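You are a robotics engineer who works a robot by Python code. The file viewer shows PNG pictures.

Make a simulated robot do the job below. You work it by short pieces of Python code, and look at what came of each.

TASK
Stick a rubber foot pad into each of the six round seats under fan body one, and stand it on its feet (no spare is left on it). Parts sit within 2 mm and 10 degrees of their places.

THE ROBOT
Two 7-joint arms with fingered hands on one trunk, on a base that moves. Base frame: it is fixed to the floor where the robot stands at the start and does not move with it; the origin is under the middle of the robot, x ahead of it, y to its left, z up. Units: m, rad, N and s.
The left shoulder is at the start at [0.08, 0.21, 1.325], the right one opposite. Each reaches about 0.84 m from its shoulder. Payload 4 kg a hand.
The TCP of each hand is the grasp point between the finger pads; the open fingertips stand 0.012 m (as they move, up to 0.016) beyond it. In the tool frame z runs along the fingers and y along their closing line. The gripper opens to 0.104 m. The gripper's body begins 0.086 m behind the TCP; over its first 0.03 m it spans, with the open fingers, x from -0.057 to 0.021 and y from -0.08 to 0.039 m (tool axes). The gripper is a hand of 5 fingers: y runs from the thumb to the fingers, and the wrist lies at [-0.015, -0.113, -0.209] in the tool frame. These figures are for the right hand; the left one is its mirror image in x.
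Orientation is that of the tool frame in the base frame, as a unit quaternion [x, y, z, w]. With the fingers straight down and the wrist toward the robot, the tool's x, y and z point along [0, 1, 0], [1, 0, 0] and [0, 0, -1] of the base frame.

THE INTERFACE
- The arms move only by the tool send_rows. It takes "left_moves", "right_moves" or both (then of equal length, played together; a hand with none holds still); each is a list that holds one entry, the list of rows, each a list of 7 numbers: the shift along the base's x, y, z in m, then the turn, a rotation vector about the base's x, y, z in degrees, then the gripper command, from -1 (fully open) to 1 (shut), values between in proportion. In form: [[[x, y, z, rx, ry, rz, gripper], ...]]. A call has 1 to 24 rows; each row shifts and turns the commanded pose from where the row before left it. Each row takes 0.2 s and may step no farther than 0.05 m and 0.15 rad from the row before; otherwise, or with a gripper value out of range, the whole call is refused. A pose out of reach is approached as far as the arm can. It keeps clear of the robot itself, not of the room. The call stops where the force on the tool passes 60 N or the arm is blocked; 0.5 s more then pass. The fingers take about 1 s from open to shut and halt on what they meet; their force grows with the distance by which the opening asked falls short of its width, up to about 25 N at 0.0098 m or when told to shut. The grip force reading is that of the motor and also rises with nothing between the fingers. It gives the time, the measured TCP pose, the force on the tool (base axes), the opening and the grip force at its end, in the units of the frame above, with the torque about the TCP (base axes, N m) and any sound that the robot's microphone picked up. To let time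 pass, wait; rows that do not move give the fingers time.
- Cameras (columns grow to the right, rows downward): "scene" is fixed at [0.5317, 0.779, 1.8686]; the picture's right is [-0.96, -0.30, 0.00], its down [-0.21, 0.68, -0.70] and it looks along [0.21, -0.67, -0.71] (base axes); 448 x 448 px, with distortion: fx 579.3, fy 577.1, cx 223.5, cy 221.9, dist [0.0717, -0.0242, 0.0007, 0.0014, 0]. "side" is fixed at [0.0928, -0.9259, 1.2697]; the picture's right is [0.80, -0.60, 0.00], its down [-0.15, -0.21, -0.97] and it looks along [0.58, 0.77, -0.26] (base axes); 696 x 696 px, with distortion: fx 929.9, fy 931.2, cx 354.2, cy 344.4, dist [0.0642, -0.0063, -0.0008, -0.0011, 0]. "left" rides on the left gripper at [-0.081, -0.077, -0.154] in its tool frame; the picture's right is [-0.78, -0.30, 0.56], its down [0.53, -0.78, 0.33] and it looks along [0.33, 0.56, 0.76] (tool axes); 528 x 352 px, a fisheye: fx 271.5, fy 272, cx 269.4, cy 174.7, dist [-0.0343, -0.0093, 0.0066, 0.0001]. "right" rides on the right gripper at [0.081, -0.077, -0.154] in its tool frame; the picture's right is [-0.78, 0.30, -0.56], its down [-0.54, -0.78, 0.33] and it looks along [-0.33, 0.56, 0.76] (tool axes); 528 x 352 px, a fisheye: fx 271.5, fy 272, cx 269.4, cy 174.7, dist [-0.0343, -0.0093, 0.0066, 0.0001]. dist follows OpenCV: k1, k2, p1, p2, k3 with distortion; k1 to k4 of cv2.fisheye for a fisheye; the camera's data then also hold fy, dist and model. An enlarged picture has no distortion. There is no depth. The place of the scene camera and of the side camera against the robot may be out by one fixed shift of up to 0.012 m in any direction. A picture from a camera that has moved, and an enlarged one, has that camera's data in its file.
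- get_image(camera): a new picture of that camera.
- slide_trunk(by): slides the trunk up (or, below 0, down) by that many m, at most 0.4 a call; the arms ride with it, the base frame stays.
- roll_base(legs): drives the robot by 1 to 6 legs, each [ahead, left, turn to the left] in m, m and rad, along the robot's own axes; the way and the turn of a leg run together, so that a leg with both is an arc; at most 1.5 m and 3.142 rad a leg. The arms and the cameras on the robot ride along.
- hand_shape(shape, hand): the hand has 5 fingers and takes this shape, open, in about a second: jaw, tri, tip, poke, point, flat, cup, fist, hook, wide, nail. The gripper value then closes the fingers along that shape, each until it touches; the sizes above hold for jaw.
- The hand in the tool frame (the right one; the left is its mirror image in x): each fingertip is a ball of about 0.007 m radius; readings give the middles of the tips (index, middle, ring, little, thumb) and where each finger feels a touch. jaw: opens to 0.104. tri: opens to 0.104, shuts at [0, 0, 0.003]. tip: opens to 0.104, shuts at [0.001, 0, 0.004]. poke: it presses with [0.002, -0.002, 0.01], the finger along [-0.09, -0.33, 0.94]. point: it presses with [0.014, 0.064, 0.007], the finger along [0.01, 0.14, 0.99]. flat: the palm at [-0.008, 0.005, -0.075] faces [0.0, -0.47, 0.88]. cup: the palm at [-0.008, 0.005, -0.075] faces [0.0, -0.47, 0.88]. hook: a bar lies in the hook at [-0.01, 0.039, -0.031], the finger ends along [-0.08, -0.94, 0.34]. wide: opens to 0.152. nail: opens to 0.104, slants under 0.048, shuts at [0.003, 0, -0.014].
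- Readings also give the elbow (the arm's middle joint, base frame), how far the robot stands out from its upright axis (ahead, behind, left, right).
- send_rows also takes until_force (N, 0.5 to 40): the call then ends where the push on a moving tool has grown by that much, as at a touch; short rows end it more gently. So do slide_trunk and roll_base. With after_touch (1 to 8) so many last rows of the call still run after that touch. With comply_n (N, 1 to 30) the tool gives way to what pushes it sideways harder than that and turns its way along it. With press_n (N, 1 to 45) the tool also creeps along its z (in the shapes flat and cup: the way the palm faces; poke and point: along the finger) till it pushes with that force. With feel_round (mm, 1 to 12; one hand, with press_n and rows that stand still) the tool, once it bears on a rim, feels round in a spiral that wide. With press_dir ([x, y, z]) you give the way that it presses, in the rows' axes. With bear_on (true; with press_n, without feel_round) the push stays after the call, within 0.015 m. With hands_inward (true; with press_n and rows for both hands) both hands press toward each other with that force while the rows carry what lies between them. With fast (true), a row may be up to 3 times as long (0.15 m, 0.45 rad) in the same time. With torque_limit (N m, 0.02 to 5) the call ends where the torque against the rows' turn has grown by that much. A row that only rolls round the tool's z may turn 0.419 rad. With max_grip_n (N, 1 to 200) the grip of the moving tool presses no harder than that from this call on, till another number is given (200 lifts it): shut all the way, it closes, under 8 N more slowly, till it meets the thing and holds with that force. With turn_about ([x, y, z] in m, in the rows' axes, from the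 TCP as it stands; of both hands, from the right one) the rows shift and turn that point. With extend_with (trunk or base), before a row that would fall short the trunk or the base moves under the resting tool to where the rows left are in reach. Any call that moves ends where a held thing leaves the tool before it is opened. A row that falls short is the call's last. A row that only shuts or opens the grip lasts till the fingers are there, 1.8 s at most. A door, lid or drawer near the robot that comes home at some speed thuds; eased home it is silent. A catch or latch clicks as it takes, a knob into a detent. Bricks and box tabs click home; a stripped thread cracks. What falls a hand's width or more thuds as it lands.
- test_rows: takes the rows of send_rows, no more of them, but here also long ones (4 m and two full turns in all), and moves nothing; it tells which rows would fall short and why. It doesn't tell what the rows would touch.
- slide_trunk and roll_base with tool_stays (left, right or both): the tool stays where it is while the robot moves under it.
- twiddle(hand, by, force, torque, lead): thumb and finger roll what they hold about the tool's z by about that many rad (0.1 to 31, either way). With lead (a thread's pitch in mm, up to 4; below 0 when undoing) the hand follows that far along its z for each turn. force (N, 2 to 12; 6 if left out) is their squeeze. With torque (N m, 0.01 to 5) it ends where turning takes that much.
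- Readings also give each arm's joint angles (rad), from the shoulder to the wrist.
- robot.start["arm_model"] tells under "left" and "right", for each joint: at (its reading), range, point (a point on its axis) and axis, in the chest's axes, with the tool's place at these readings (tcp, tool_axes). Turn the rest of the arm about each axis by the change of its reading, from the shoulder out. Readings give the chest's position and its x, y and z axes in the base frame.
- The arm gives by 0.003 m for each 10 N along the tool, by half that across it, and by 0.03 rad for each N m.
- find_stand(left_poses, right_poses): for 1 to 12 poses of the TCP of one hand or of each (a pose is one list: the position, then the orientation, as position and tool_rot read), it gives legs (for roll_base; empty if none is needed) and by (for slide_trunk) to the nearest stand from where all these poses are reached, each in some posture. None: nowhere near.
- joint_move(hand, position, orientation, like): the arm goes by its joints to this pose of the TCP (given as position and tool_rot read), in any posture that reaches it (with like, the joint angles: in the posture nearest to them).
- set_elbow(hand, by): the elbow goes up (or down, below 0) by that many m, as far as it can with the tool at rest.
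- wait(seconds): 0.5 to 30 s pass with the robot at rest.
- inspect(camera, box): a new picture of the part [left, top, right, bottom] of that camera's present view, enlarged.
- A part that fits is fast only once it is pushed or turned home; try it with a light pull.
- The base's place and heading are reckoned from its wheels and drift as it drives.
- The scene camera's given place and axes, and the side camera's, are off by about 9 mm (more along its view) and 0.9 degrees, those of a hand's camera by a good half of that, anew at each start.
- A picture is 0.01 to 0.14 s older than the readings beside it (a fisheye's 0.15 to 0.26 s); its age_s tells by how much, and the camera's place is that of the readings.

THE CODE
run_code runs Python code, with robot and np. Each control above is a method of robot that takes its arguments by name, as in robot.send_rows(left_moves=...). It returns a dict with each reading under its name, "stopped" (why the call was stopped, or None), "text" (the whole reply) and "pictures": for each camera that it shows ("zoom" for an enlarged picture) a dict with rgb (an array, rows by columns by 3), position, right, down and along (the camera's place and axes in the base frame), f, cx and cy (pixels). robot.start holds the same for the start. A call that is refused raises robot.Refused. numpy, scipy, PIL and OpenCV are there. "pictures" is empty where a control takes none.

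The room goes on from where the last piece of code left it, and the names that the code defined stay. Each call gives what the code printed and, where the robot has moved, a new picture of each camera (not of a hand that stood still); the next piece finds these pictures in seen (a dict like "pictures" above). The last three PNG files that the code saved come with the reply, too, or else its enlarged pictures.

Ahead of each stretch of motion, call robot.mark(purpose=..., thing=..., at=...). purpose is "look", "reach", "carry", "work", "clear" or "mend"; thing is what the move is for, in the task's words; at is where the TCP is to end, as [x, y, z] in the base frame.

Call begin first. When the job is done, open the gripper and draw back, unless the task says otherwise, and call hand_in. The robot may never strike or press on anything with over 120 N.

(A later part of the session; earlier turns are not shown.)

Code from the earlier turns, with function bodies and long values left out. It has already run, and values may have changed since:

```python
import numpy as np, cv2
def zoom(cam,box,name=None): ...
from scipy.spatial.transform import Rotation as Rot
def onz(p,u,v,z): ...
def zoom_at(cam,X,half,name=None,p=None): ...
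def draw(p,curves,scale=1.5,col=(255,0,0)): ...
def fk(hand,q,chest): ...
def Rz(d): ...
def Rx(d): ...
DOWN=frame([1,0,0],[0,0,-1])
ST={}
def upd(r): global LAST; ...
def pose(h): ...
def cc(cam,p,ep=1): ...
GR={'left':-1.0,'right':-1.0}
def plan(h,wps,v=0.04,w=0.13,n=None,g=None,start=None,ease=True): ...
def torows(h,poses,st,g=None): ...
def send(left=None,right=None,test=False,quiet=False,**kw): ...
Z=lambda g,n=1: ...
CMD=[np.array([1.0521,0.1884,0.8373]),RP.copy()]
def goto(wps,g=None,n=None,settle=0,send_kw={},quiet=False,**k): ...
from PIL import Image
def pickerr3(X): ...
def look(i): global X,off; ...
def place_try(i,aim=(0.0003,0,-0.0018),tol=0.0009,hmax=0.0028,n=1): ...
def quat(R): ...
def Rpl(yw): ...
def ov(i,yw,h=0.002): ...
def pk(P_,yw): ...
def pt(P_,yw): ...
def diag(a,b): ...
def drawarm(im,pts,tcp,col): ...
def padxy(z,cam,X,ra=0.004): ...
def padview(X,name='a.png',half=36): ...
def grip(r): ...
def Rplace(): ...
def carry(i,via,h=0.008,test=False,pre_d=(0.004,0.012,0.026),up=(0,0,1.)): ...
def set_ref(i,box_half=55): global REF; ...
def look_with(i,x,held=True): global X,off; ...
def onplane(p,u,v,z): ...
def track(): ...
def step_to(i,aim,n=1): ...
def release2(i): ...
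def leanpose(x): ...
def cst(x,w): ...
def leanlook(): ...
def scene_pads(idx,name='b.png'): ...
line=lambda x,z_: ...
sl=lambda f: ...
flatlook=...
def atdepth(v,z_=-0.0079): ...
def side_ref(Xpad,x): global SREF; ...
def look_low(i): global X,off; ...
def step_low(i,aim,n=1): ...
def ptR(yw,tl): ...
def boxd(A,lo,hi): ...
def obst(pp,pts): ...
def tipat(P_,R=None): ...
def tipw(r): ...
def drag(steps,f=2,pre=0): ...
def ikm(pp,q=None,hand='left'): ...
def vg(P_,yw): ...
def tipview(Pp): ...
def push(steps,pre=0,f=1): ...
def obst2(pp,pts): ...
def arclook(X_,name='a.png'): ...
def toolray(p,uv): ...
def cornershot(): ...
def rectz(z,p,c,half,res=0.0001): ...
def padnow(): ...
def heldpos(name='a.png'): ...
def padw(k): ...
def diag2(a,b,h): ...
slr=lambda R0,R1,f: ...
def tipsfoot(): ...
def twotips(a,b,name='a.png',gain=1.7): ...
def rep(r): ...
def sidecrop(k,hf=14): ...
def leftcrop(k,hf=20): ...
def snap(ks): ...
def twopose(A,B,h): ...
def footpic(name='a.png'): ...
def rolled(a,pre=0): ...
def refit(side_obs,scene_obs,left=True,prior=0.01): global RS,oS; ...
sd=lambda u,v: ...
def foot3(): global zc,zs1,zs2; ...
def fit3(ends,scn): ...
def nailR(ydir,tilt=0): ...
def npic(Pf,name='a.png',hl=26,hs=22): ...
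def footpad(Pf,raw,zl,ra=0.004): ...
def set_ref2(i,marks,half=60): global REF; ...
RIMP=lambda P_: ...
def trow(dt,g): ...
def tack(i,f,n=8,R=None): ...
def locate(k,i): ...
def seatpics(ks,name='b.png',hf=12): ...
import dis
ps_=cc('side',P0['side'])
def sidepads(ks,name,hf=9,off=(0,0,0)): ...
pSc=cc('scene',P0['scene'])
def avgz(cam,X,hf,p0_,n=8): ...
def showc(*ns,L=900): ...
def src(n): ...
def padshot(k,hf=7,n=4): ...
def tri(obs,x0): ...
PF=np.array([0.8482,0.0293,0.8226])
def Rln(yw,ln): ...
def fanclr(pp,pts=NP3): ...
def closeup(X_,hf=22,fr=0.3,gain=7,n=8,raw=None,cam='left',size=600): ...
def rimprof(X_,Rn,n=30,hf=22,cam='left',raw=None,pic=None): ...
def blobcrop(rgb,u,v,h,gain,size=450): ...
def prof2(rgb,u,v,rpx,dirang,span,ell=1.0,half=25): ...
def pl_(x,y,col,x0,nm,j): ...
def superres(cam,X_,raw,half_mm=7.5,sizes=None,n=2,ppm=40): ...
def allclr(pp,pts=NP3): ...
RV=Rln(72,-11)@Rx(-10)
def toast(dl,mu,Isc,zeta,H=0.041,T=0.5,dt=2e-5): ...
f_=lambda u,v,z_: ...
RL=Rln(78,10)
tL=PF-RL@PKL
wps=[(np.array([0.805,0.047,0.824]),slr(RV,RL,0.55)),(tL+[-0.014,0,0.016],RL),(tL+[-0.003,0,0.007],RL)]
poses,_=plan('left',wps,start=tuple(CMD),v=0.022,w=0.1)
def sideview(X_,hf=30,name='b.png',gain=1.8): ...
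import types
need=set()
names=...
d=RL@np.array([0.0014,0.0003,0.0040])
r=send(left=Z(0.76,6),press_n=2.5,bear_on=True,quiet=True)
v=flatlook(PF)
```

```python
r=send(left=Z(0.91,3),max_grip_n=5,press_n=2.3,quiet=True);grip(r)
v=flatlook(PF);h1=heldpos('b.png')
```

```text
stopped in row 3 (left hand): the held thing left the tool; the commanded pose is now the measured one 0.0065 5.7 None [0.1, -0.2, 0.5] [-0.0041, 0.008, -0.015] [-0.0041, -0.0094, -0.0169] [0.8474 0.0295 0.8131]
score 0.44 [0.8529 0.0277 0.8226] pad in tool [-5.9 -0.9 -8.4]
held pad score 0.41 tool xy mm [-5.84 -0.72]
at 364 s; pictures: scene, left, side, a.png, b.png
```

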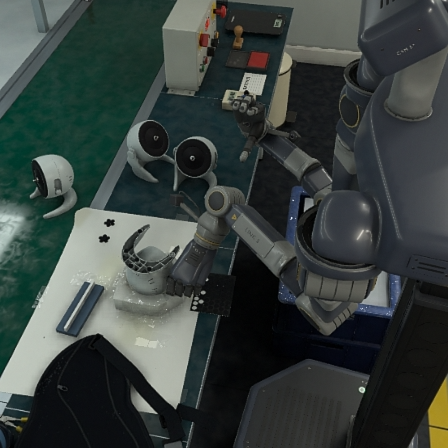

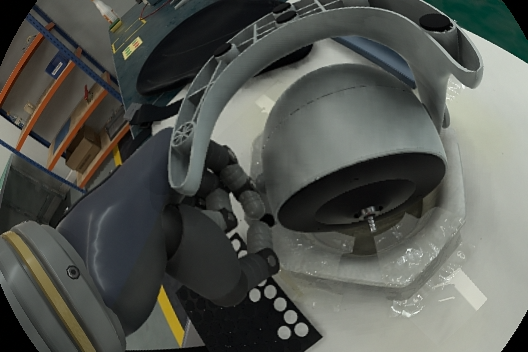

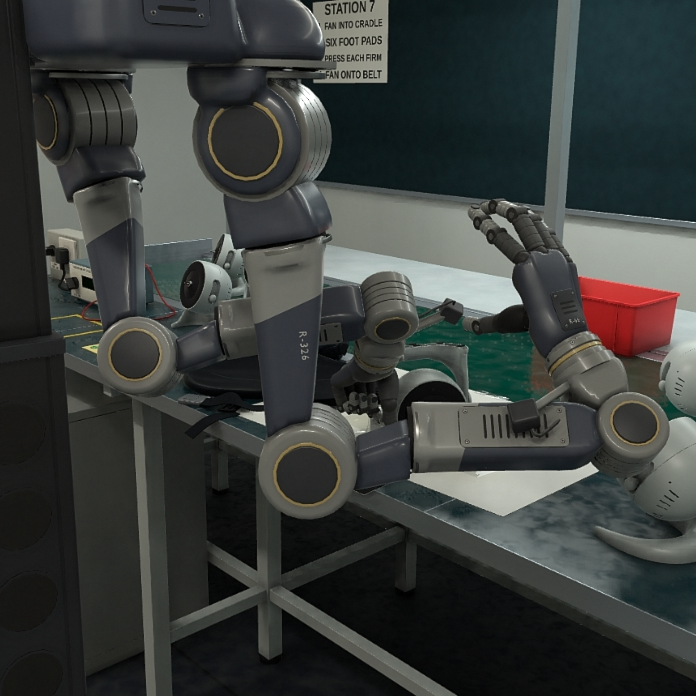

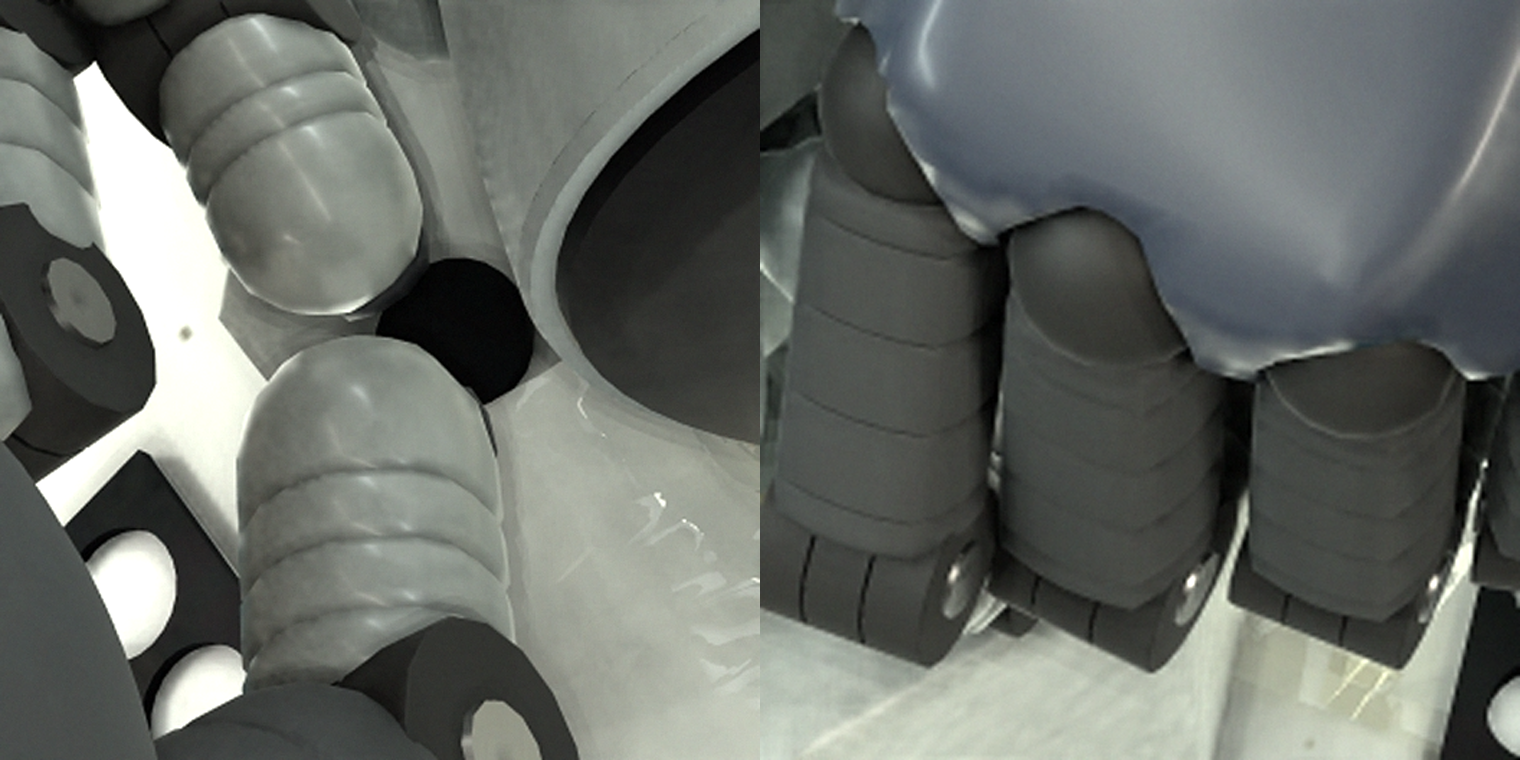

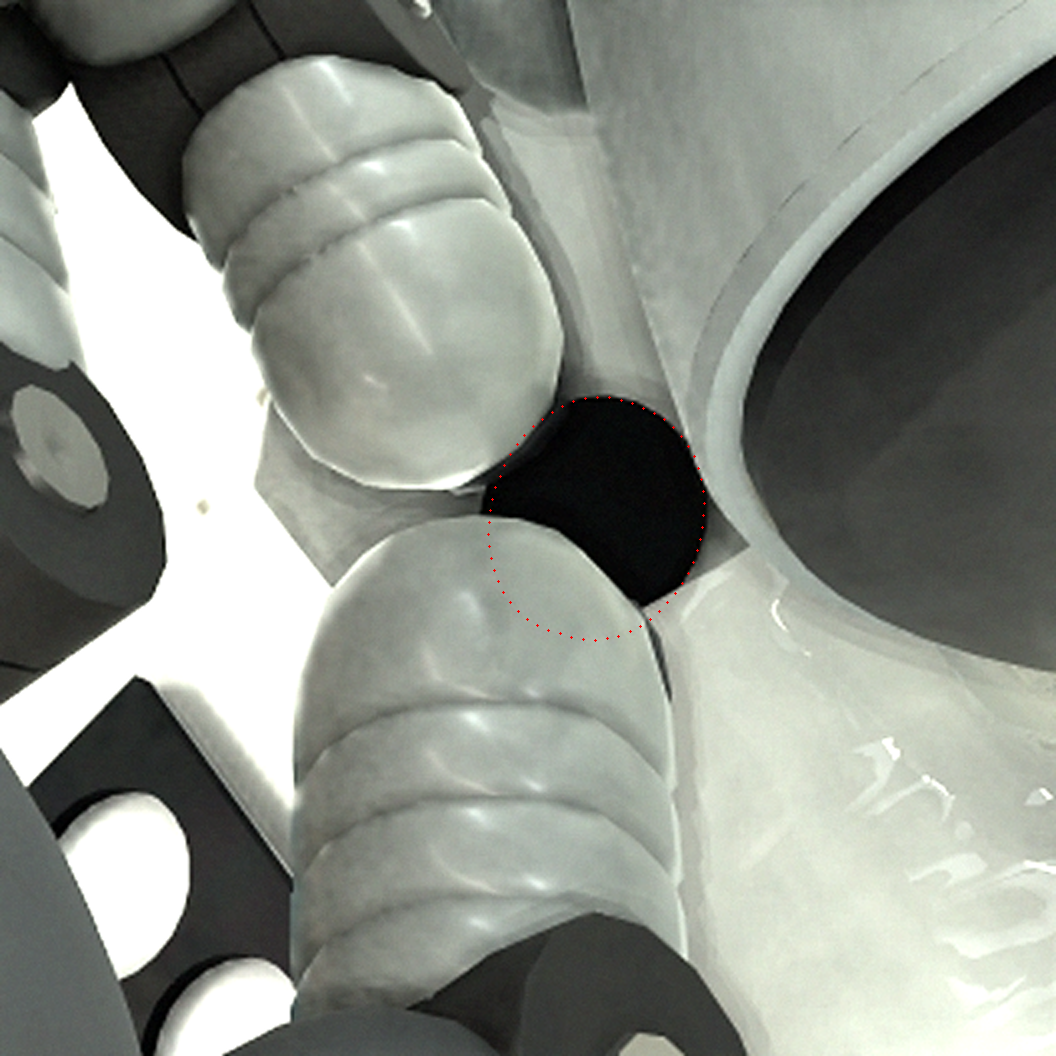

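```python
PF=np.array([0.8537,0.0278,0.8226]);PKT=np.array([-0.0026,0.0003,0.0034])
def Rpk(yw,pt): return Rz(yw)@DOWN@Rx(-pt)
POKE=np.array([[-2.6,0.3,3.4,7.5],[-3.5,4,-7,8],[-4.5,8,-18,9.5],[-4.5,16,-32,9.5],[-4,24,-47,11],[-3,26,-65,12],[-3,24,-82,13],[0,0,-98,18],[0,-25,-108,21],[-1,-48,-92,22],[0,-40,-60,15],[5,-20,-45,11],[11,30,-34,9],[11,5,-33,9],[25,28,-42,10],[40,10,-45,12],[42,25,-55,12],[15,-40,-115,33],[15,-62,-140,37],[15,-90,-175,45],[-85,-84,-163,20],[-50,-75,-160,10],[15,-113,-209,50]])/1e3
q0=np.array(ST['left_joint angles']);chest=np.array(ST['chest position'])
for pt in(25,33):
    q=q0.copy()
    for yw in(60,40,20,0,-20):
        R=Rpk(yw,pt);t=PF+[0,0,0.0078]-R@PKT;e,m,q=ikm((t,R),q);_,_,pts=fk('left',q,chest)
        t2=np.array([0.838,0.054,0.7895])-R@PKT
        print(pt,yw,round(e,4),round(m,2),np.round(q,2),allclr((t,R),POKE),'| paper',min(allclr((t2,R),POKE[1:]).values()),'elbow',np.round(pts[3],2),'wrist',np.round(pts[5],2))
```

```text
25 60 0.0 0.26 [-1.5   0.55  0.84  1.14 -1.47 -1.75  1.71] {'foot': -3, 'head': 2, 'knob': 4, 'cradle': 0, 'bench': 41} | paper -1 elbow [0.52 0.07 0.97] wrist [ 0.74 -0.13  0.97]
25 40 0.0 0.33 [-1.4   0.24  0.45  1.42 -1.19 -1.68  1.55] {'foot': 1, 'head': 3, 'knob': 4, 'cradle': 0, 'bench': 41} | paper 0 elbow [0.52 0.16 0.93] wrist [ 0.69 -0.08  0.97]
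25 20 0.0 0.57 [-1.21  0.    0.19  1.65 -1.06 -1.43  1.4 ] {'foot': 2, 'head': 3, 'knob': 5, 'cradle': 0, 'bench': 41} | paper 0 elbow [0.51 0.23 0.93] wrist [ 0.67 -0.02  0.98]
25 0 0.0 0.75 [-1.1  -0.2   0.18  1.82 -0.92 -1.04  1.18] {'foot': 2, 'head': 3, 'knob': 5, 'cradle': 0, 'bench': 41} | paper 1 elbow [0.48 0.28 0.94] wrist [0.66 0.05 0.98]
25 -20 0.0 0.67 [-1.11 -0.34  0.38  1.9  -0.51 -0.63  0.73] {'foot': 2, 'head': 3, 'knob': 5, 'cradle': 0, 'bench': 41} | paper 2 elbow [0.46 0.32 0.95] wrist [0.68 0.11 0.98]
33 60 0.0 0.23 [-1.49  0.58  0.85  1.01 -1.6  -1.77  1.8 ] {'foot': 1, 'head': 3, 'knob': 5, 'cradle': 0, 'bench': 41} | paper -1 elbow [0.52 0.06 0.97] wrist [ 0.73 -0.15  0.95]
33 40 0.0 0.31 [-1.42  0.24  0.41  1.32 -1.31 -1.7   1.64] {'foot': 7, 'head': 3, 'knob': 6, 'cradle': 0, 'bench': 41} | paper 0 elbow [0.52 0.16 0.93] wrist [ 0.68 -0.09  0.95]
33 20 0.0 0.57 [-1.22 -0.02  0.13  1.58 -1.22 -1.44  1.53] {'foot': 10, 'head': 3, 'knob': 6, 'cradle': 0, 'bench': 41} | paper 2 elbow [0.51 0.24 0.93] wrist [ 0.65 -0.03  0.95]
33 0 0.0 0.77 [-1.1  -0.25  0.12  1.76 -1.16 -1.    1.41] {'foot': 11, 'head': 3, 'knob': 6, 'cradle': 0, 'bench': 41} | paper 3 elbow [0.48 0.3  0.94] wrist [0.64 0.05 0.95]
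33 -20 0.0 0.72 [-1.1  -0.41  0.31  1.84 -0.91 -0.49  1.14] {'foot': 11, 'head': 3, 'knob': 6, 'cradle': 0, 'bench': 41} | paper 4 elbow [0.45 0.33 0.96] wrist [0.66 0.12 0.95]
at 364 s; pictures: none, as the robot has not moved
```

```python
RK=Rpk(15,33);tK=PF+[0,0,0.0078]-RK@PKT;stage=tK+[-0.042,0,0.018]
CMD[0],CMD[1]=pose('left')[0].copy(),RL;p0=CMD[0].copy()
pre=[(p0+[-0.002,0,0.003],RL),(p0+[-0.011,0,0.009],RL)]
wps=[(np.array([0.812,0.031,0.838]),slr(RL,RK,0.3)),(stage,RK)]
poses,_=plan('left',wps,start=pre[-1],v=0.025,w=0.13);poses=pre+poses
print([min(allclr(q).values()) for q in poses],min(allclr((stage,RK),POKE).values()))
rows=torows('left',poses,tuple(CMD),0.91);t=robot.test_rows(left_moves=[rows])['text'];print(t[:60])
if t.startswith('every'):
    robot.mark(purpose='mend',thing='dropped rubber foot pad (turn it glue side down)',at=[float(a) for a in tK])
    r=send(left=rows,quiet=True);CMD[0],CMD[1]=poses[-1];print(r['stopped'])
    if not r['stopped']:
        r=upd(robot.hand_shape(shape='poke',hand='left'));GR['left']=-1;print(r['left_fingertips'],r['left_opening'],r['left_wrist_force'],np.round((pose('left')[0]-CMD[0])*1e3,1))
        raw,zl,zs=padview(PF,half=44);print(padxy(zl,'left',PF),padxy(zs,'scene',PF))
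```

```text
[0, 5, 10, 20, 28, 32, 35, 31, 28, 25, 23, 22, 21] 31
every row is in reach
left fingertips at the last pose, as n
None
[[-0.0009, 0.0067, 0.0054], [0.009, -0.0025, -0.0428], [0.0259, -0.0068, -0.0511], [0.0378, -0.009, -0.0552], [-0.0108, 0.001, -0.0391]] 0.0002 [-0.1, 1.0, 0.5] [-0.5 -0.5 -0.8]
(array([0.8515, 0.027 , 0.8226]), np.float32(0.5950026)) (array([0.8541, 0.0285, 0.8226]), np.float32(0.7328908))
at 369 s; pictures: scene, left, side, a.png
```

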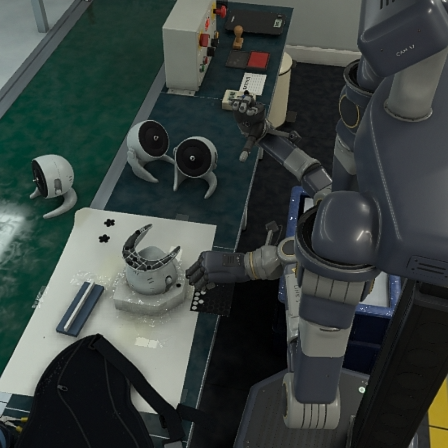

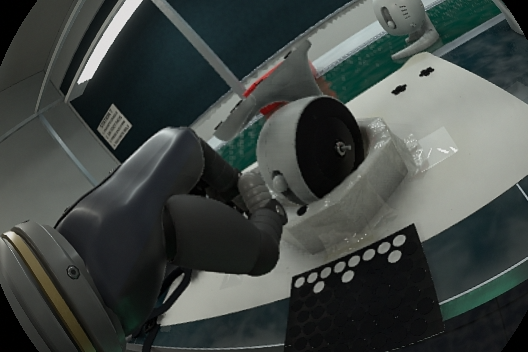

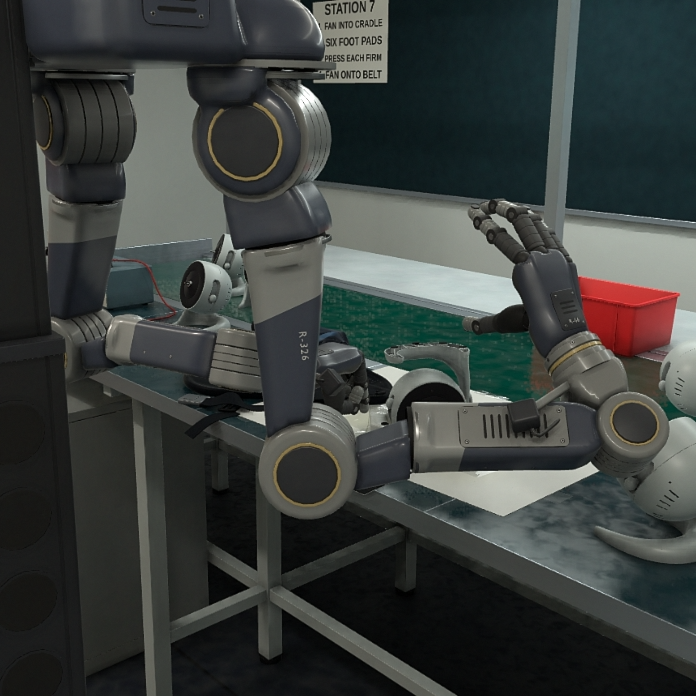

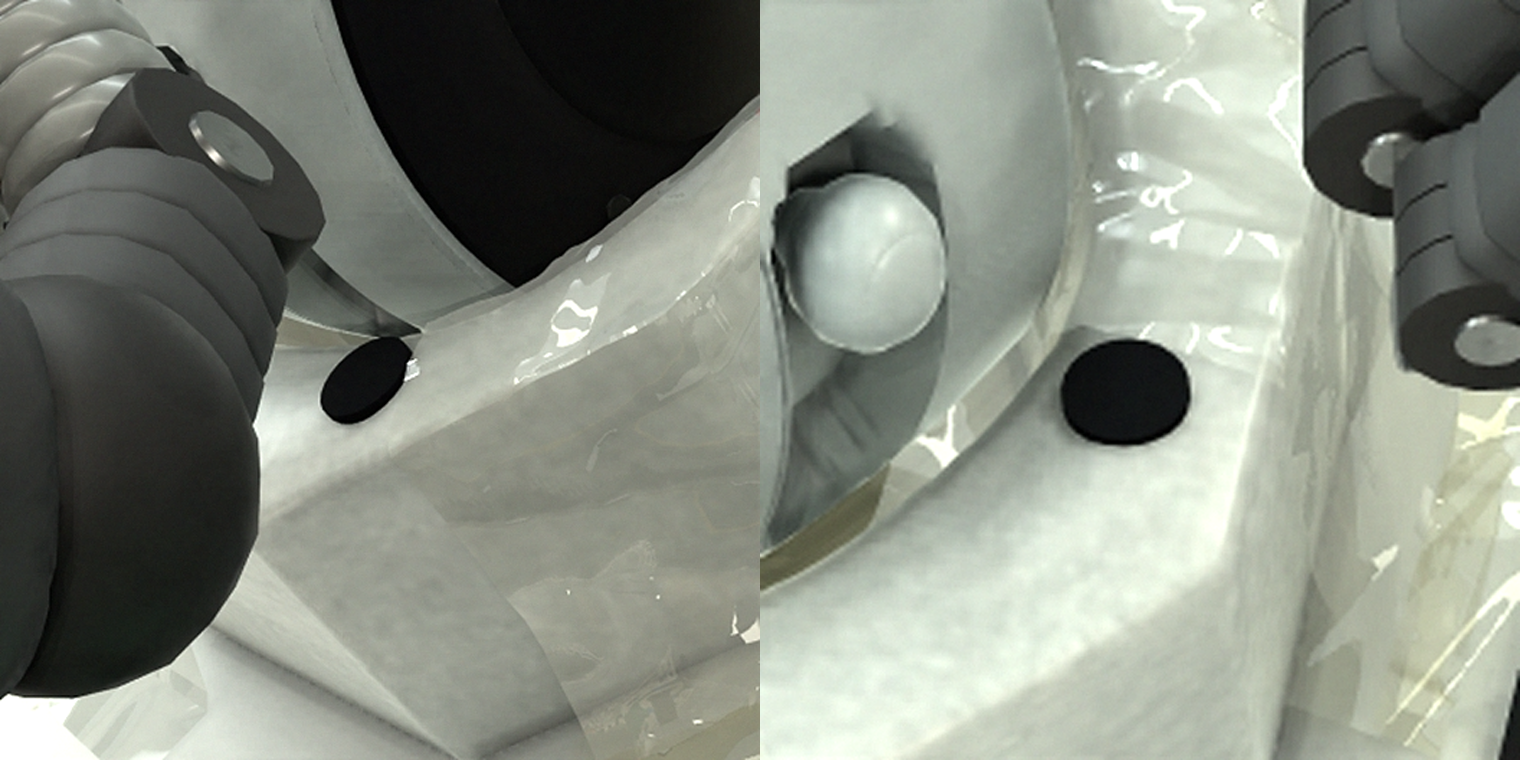

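```python
PKT=np.array([-0.0009,0.0067,0.0054]);POKE[:3,:3]+=PKT-POKE[0,:3]
POKE=np.r_[POKE,np.array([[-11,1,-39,9],[-20,-22,-44,12]])/1e3]
PF=np.array([0.8531,0.0281,0.8226])
def ballat(P_,R=None):
    R=RK if R is None else R;return np.array(P_)-R@PKT,R
def ballw(): p,R=pose('left');return p+R@np.array(ST['left_fingertips'][0])
B0=np.array([0.8515,0.0285,0.8226+0.00075+0.007+0.003])
wps=[ballat(B0+[-0.014,0,0.006]),ballat(B0)];print([allclr(q,POKE) for q in wps])
r=goto(wps,g=-1,settle=3,quiet=True,v=0.02);print(r['stopped'],r['left_mean force'],r.get('left_touch'),np.round((ballw()-B0)*1e3,1))
def ballview(X_,name='a.png',hs=24,hc=16):
    raw=cc('left',robot.get_image(camera='left')['pictures']['left']);Bw=ballw();ims=[];out={}
    for cam,p0_,hf,gn in(('side',ps_,hs,1.7),('scene',pSc,hc,1.6),('left',raw,40,2.2)):
        z=zoom_at(cam,X_,hf,None,p0_);p=cc(cam,z);q=dict(p);q['rgb']=np.clip(z['rgb']*gn,0,255).astype(np.uint8);out[cam]=z
        d=(Bw-p['position'])/np.linalg.norm(Bw-p['position']);e1=np.cross(d,[0,0,1]);e1/=np.linalg.norm(e1);e2=np.cross(d,e1)
        C=Bw+0.007*np.array([np.cos(u)*e1+np.sin(u)*e2 for u in np.linspace(0,6.28,30)])
        ims.append(draw(q,[C],scale=640/z['rgb'].shape[0])[:640,:640])
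    Image.fromarray(np.hstack(ims)).save(name);return out
o=ballview(PF+[0,0,0.006])
```

```text
[{'foot': 27, 'head': 19, 'knob': 19, 'cradle': 10, 'bench': 50}, {'foot': 16, 'head': 5, 'knob': 7, 'cradle': 3, 'bench': 44}]
None [0.48, 0.14, -0.02] None [-6.4 -3.1 -1.7]
at 372 s; pictures: scene, left, side, a.png
```

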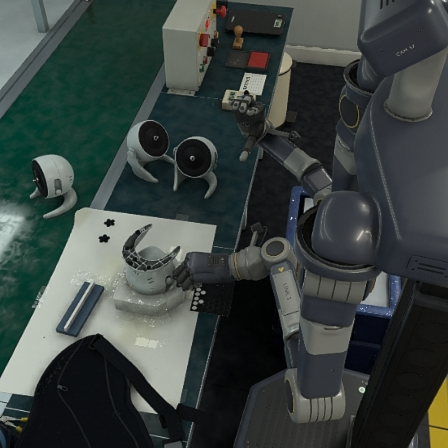

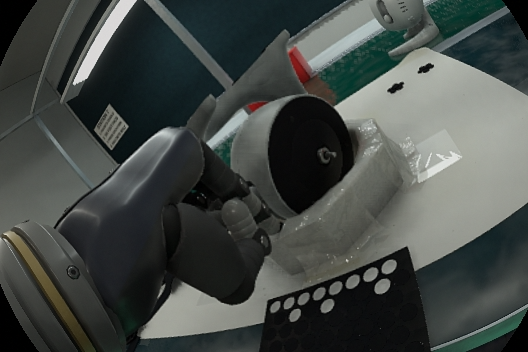

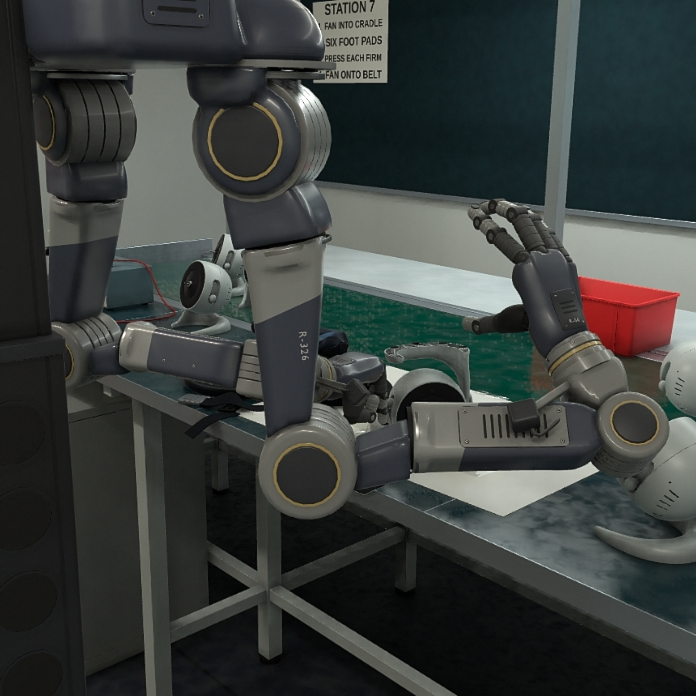

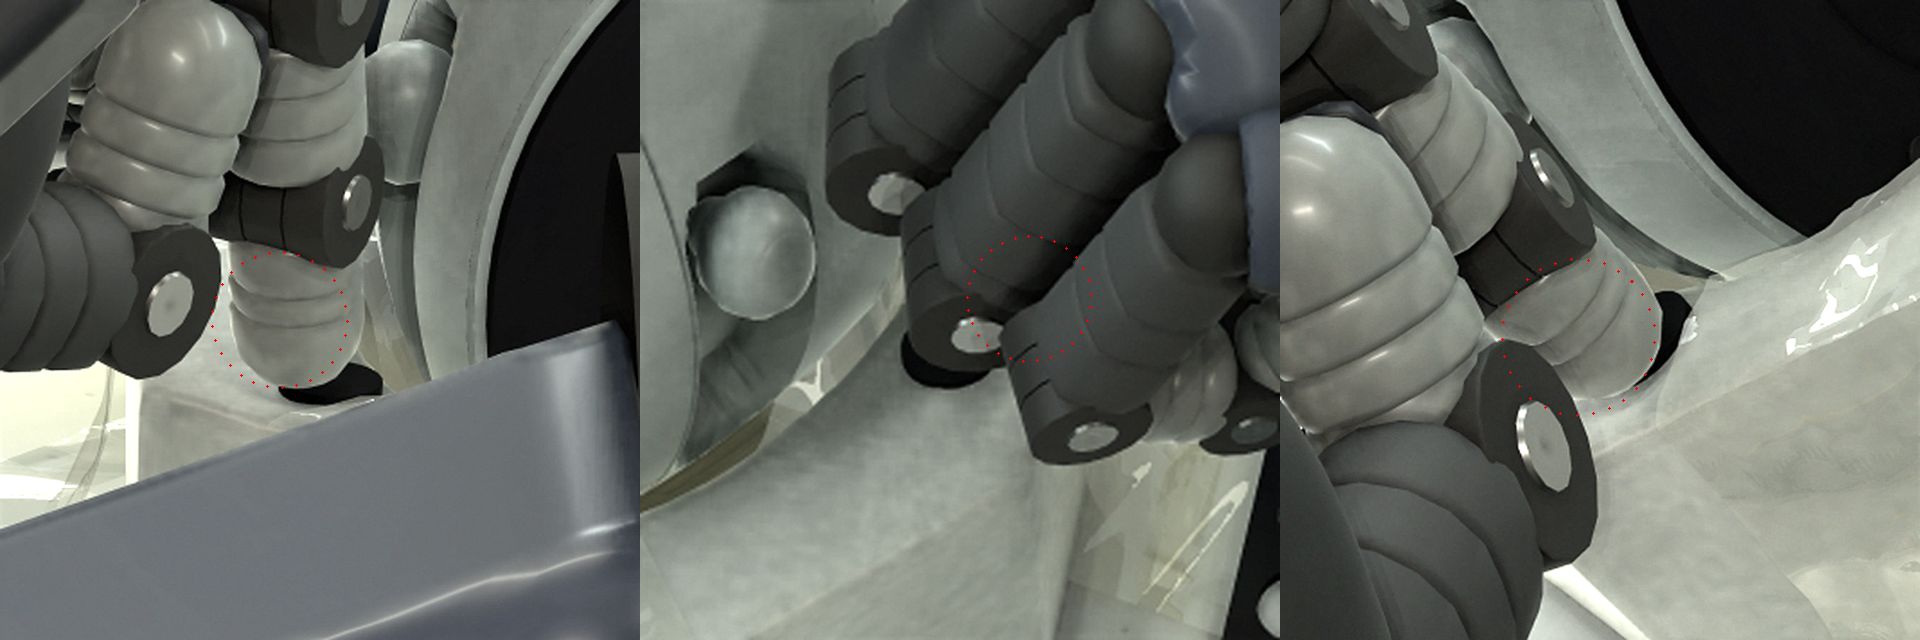

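```python
print(ST['left_fingertips']);PKT=np.array(ST['left_fingertips'][0])
r=goto([(CMD[0]+[0.002,0.001,0.001],RK),(CMD[0]+[0.005,0.0027,0.0005],RK)],g=-1,n=2,settle=2,quiet=True)
print(r['left_fingertips'][0],ballw(),r.get('left_touch'))
r=send(left=Z(-1,6),press_n=1.5,press_dir=[0,0,-1],bear_on=True,quiet=True);print(r['stopped'],r['left_mean force'],r.get('left_touch'),r['left_fingertips'][0],ballw())
if r.get('left_touch') and r['left_touch'][0]: print('touch from ball centre, world mm',np.round(pose('left')[1]@(np.array(r['left_touch'][0])-r['left_fingertips'][0])*1e3,1))
o=ballview(PF+[0,0,0.006])
```

```text
[[-0.002, -0.0002, 0.003], [0.0098, -0.0036, -0.0471], [0.0257, -0.0071, -0.0555], [0.0361, -0.009, -0.061], [-0.0075, -0.0027, -0.041]]
[-0.002, -0.0002, 0.003] [0.8506 0.0292 0.833 ] None
None [0.09, 0.18, 0.0] [[-0.0011, -0.0036, 0.0083], None, None, None, None] [-0.0015, 0.0008, 0.0028] [0.8503 0.0277 0.8289]
touch from ball centre, world mm [-0.8  0.2 -7. ]
at 375 s; pictures: scene, left, side, a.png
```

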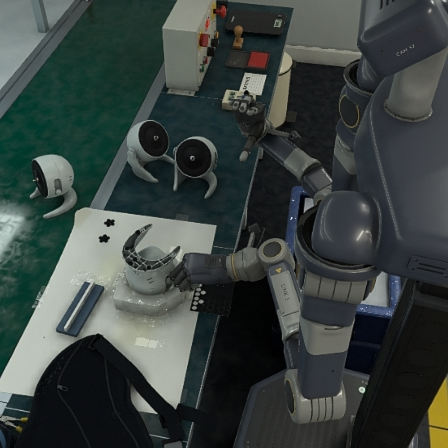

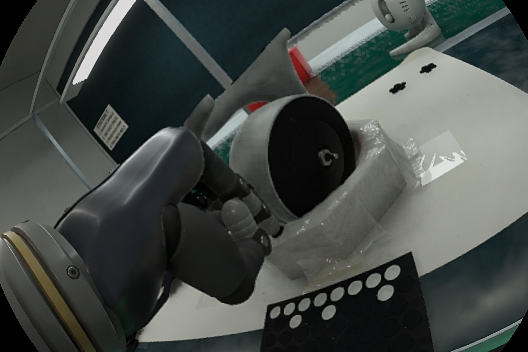

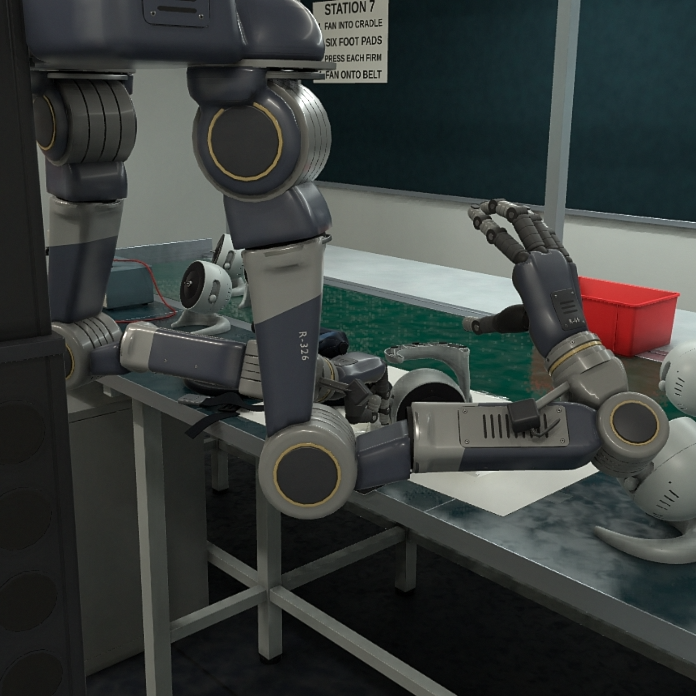

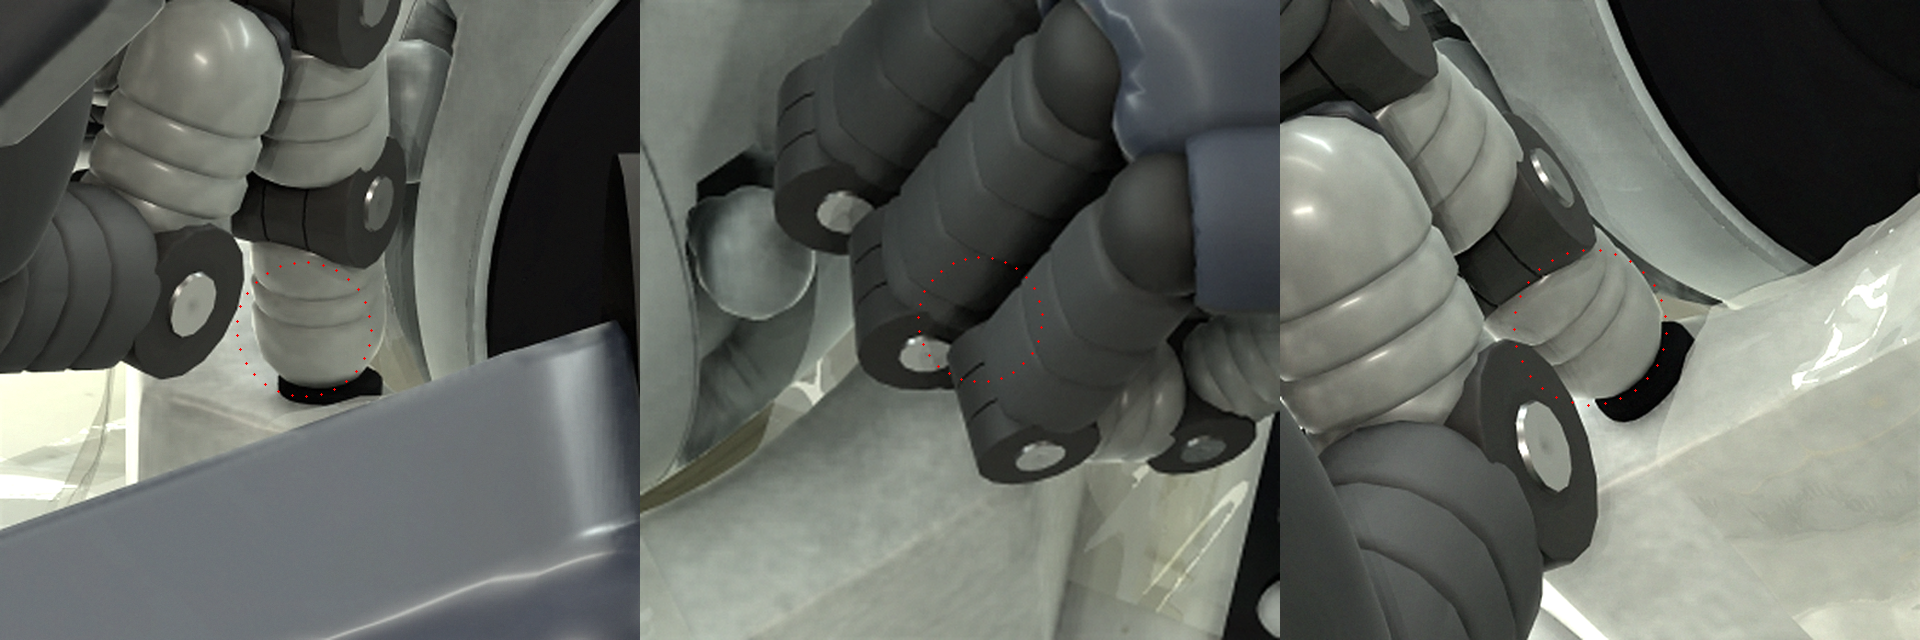

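```python
def slide(steps,f=1.5,pre=0,post=2):
    rows=Z(-1,pre)+[[float(a),float(b),0,0,0,0,-1] for a,b in steps]+Z(-1,post)
    r=send(left=rows,press_n=f,press_dir=[0,0,-1],quiet=True);print(r['stopped'],r.get('left_mean force'),r.get('left_touch') and r['left_touch'][0],r['left_fingertips'][0],ballw());return r
D_=np.array([-0.0051,0.0099])
r=slide([D_*0.25,D_*0.4,D_*0.35],1.5,pre=1)
o=ballview(PF+[*D_,0.006])
```

```text
None [0.08, 0.15, 0.66] [-0.0041, -0.0025, 0.0091] [-0.0032, -0.0009, 0.0019] [0.8445 0.0369 0.8284]
at 376 s; pictures: scene, left, side, a.png
```

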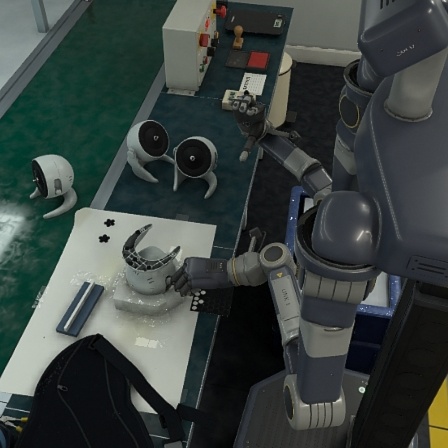

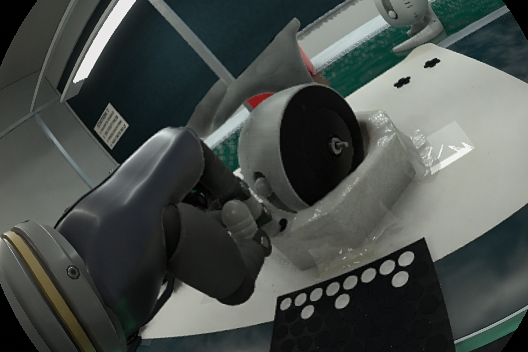

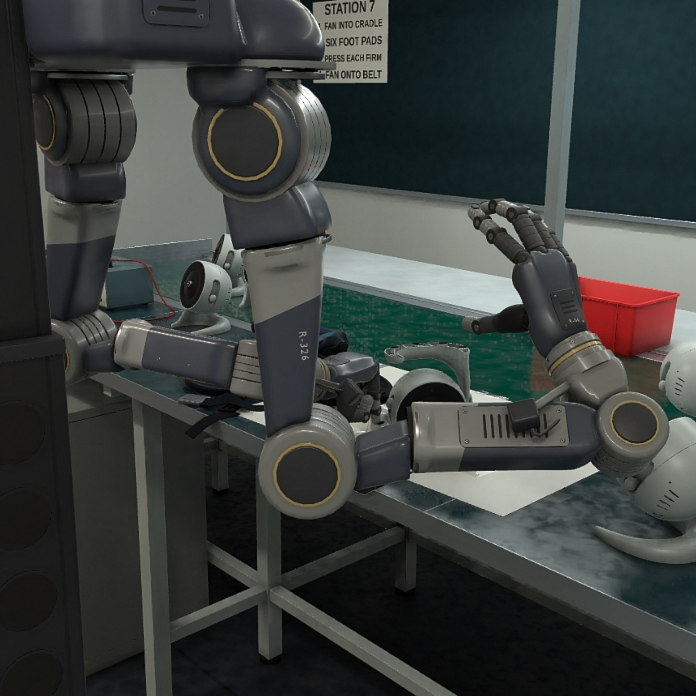

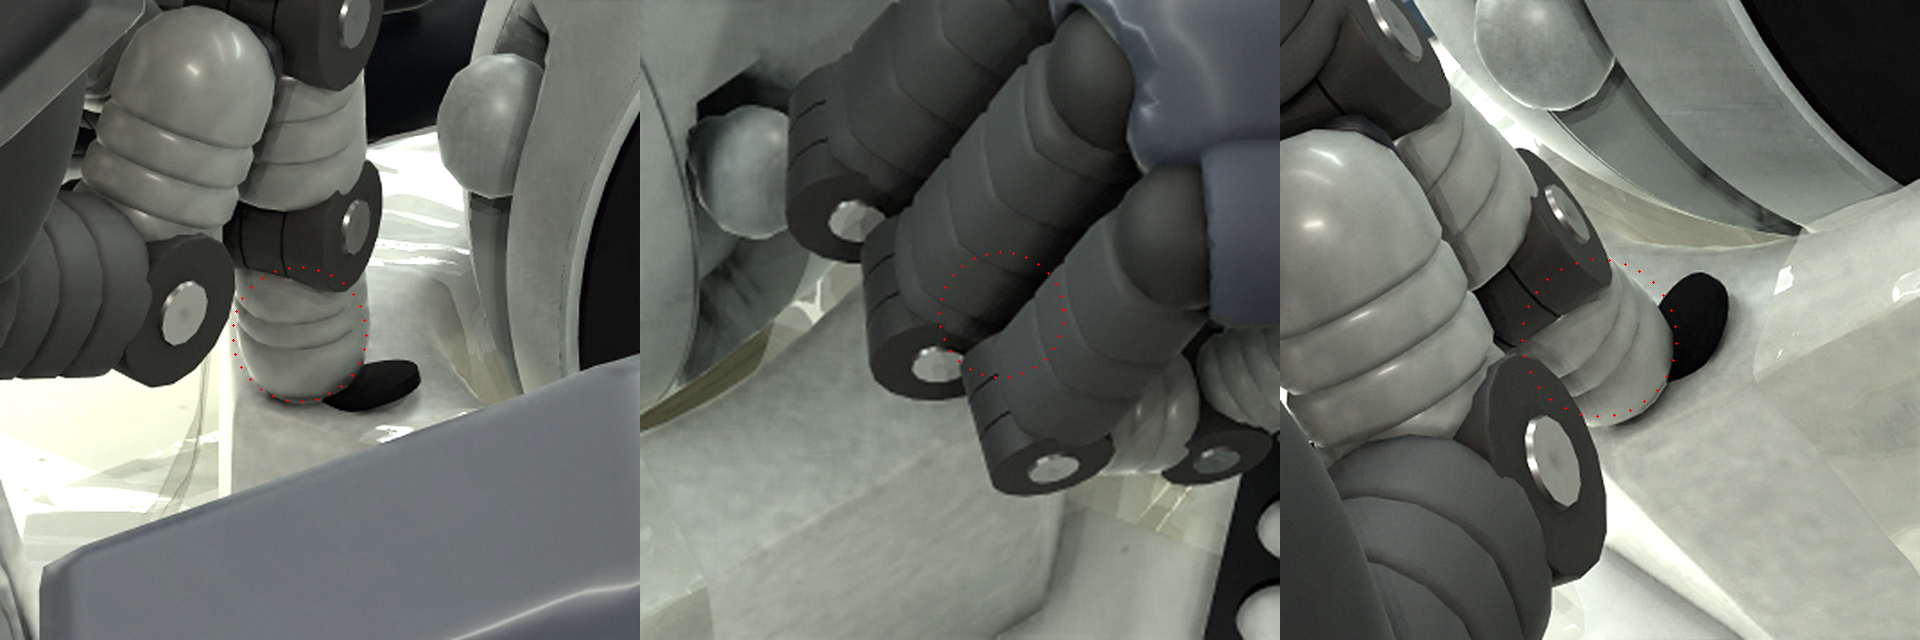

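```python
CMD[0],CMD[1]=pose('left')[0].copy(),RK;PKT=np.array([-0.002,-0.0002,0.003]);p0=CMD[0].copy();b0=p0+RK@PKT;print(b0)
BS=np.array([0.8545,0.0205,0.8345])
poses=[(p0+[0,0,0.001],RK),(p0+[0,0,0.003],RK),(p0+[0.001,-0.002,0.0065],RK),(ballat(BS)[0]+[-0.003,0.004,0.001],RK),ballat(BS)]
print([min(allclr(q,POKE).values()) for q in poses])
r=send(left=torows('left',poses,tuple(CMD),-1)+Z(-1,3),quiet=True);CMD[0],CMD[1]=poses[-1];print(r['stopped'],r['left_mean force'],r.get('left_touch'),ballw(),r['left_fingertips'][0])
o=ballview(np.array([0.851,0.029,0.828]))
```

```text
[0.8453 0.0383 0.8279]
[1, 3, 4, -1, -4]
None [-0.27, 0.3, -0.11] None [0.8538 0.0194 0.8328] [-0.0019, -0.0003, 0.0032]
at 379 s; pictures: scene, left, side, a.png
```

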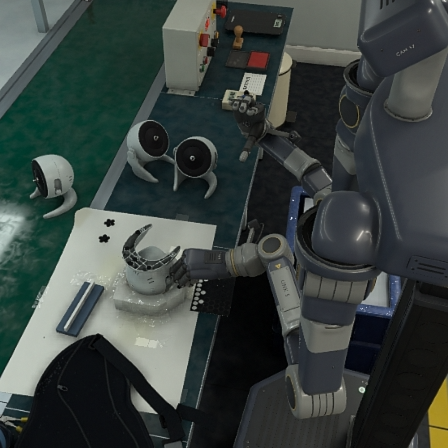

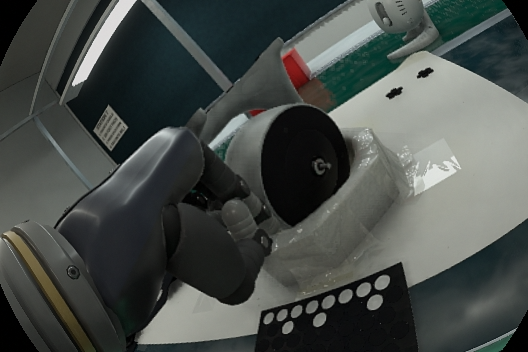

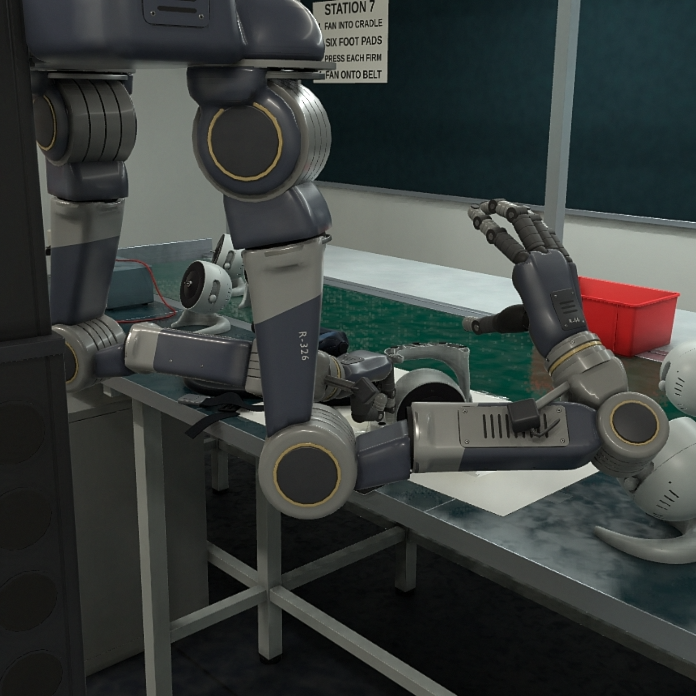

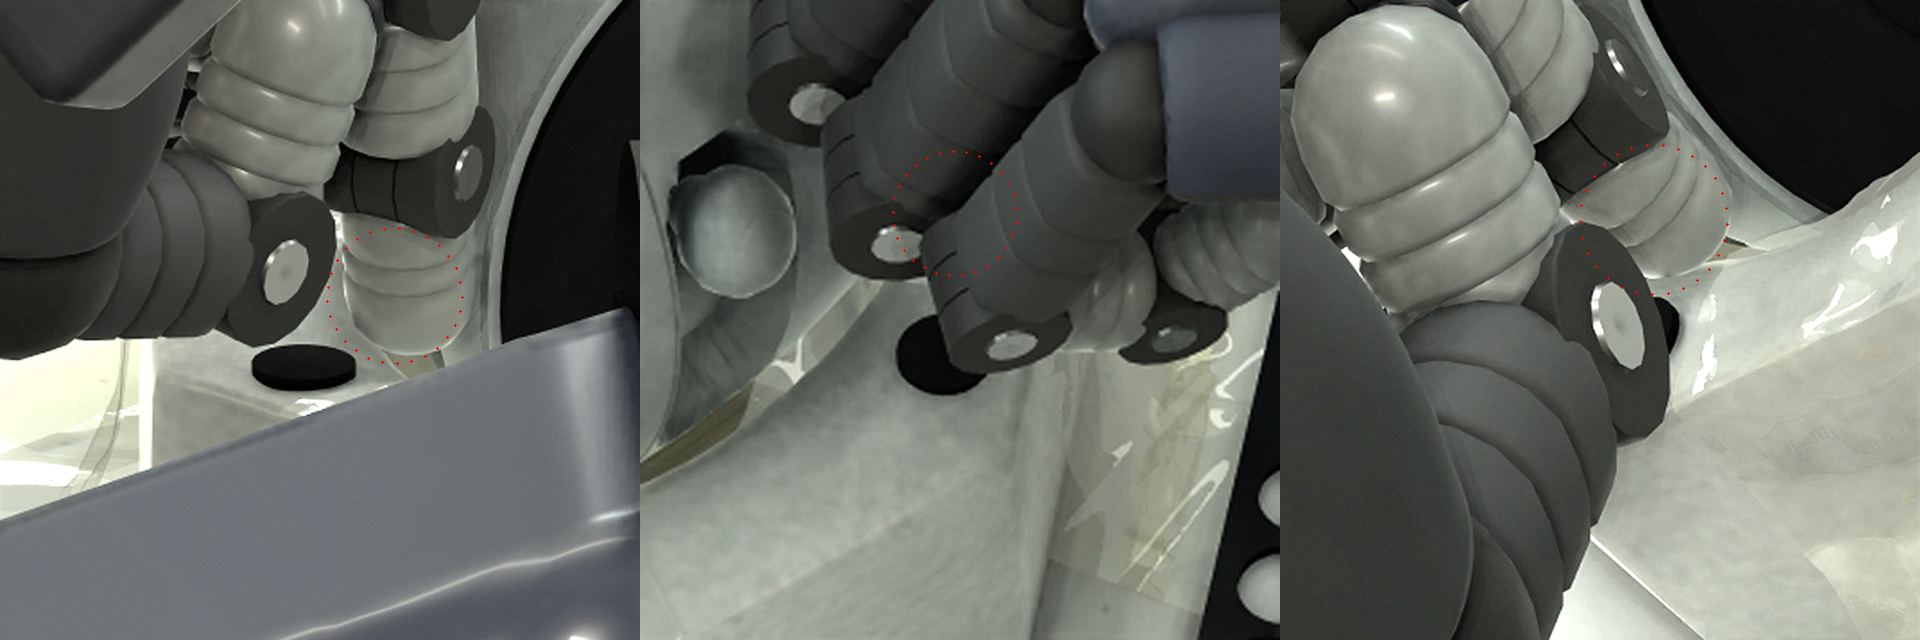

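```python
print(fanclr(tuple(CMD),POKE),allclr(tuple(CMD),POKE))
Xs,sc_=padxy(o['scene'],'scene',np.array([0.851,0.031,0.8226]),0.005);print(Xs,sc_)
pS1=cc('side',o['side']);print(onz(pS1,304*696/640,367*696/640,0.8226))
zz=zoom('scene',[140,240,210,310]);zq=zoom('side',[340,335,440,435]);zw=zoom('left',[150,70,330,250])
Image.fromarray(np.hstack([cv2.resize(np.clip(q['rgb']*g_,0,255).astype(np.uint8),(640,640),interpolation=cv2.INTER_CUBIC) for q,g_ in((zz,1.7),(zq,1.8),(zw,2.3))])).save('a.png')
```

```text
{'foot': (6, 5), 'head': (-4, 0), 'knob': (3, 1)} {'foot': 6, 'head': -4, 'knob': 3, 'cradle': 6, 'bench': 47}
[0.8512 0.0312 0.8226] 0.6436271
[0.8503 0.0298 0.8226]
at 379 s; pictures: a.png
```

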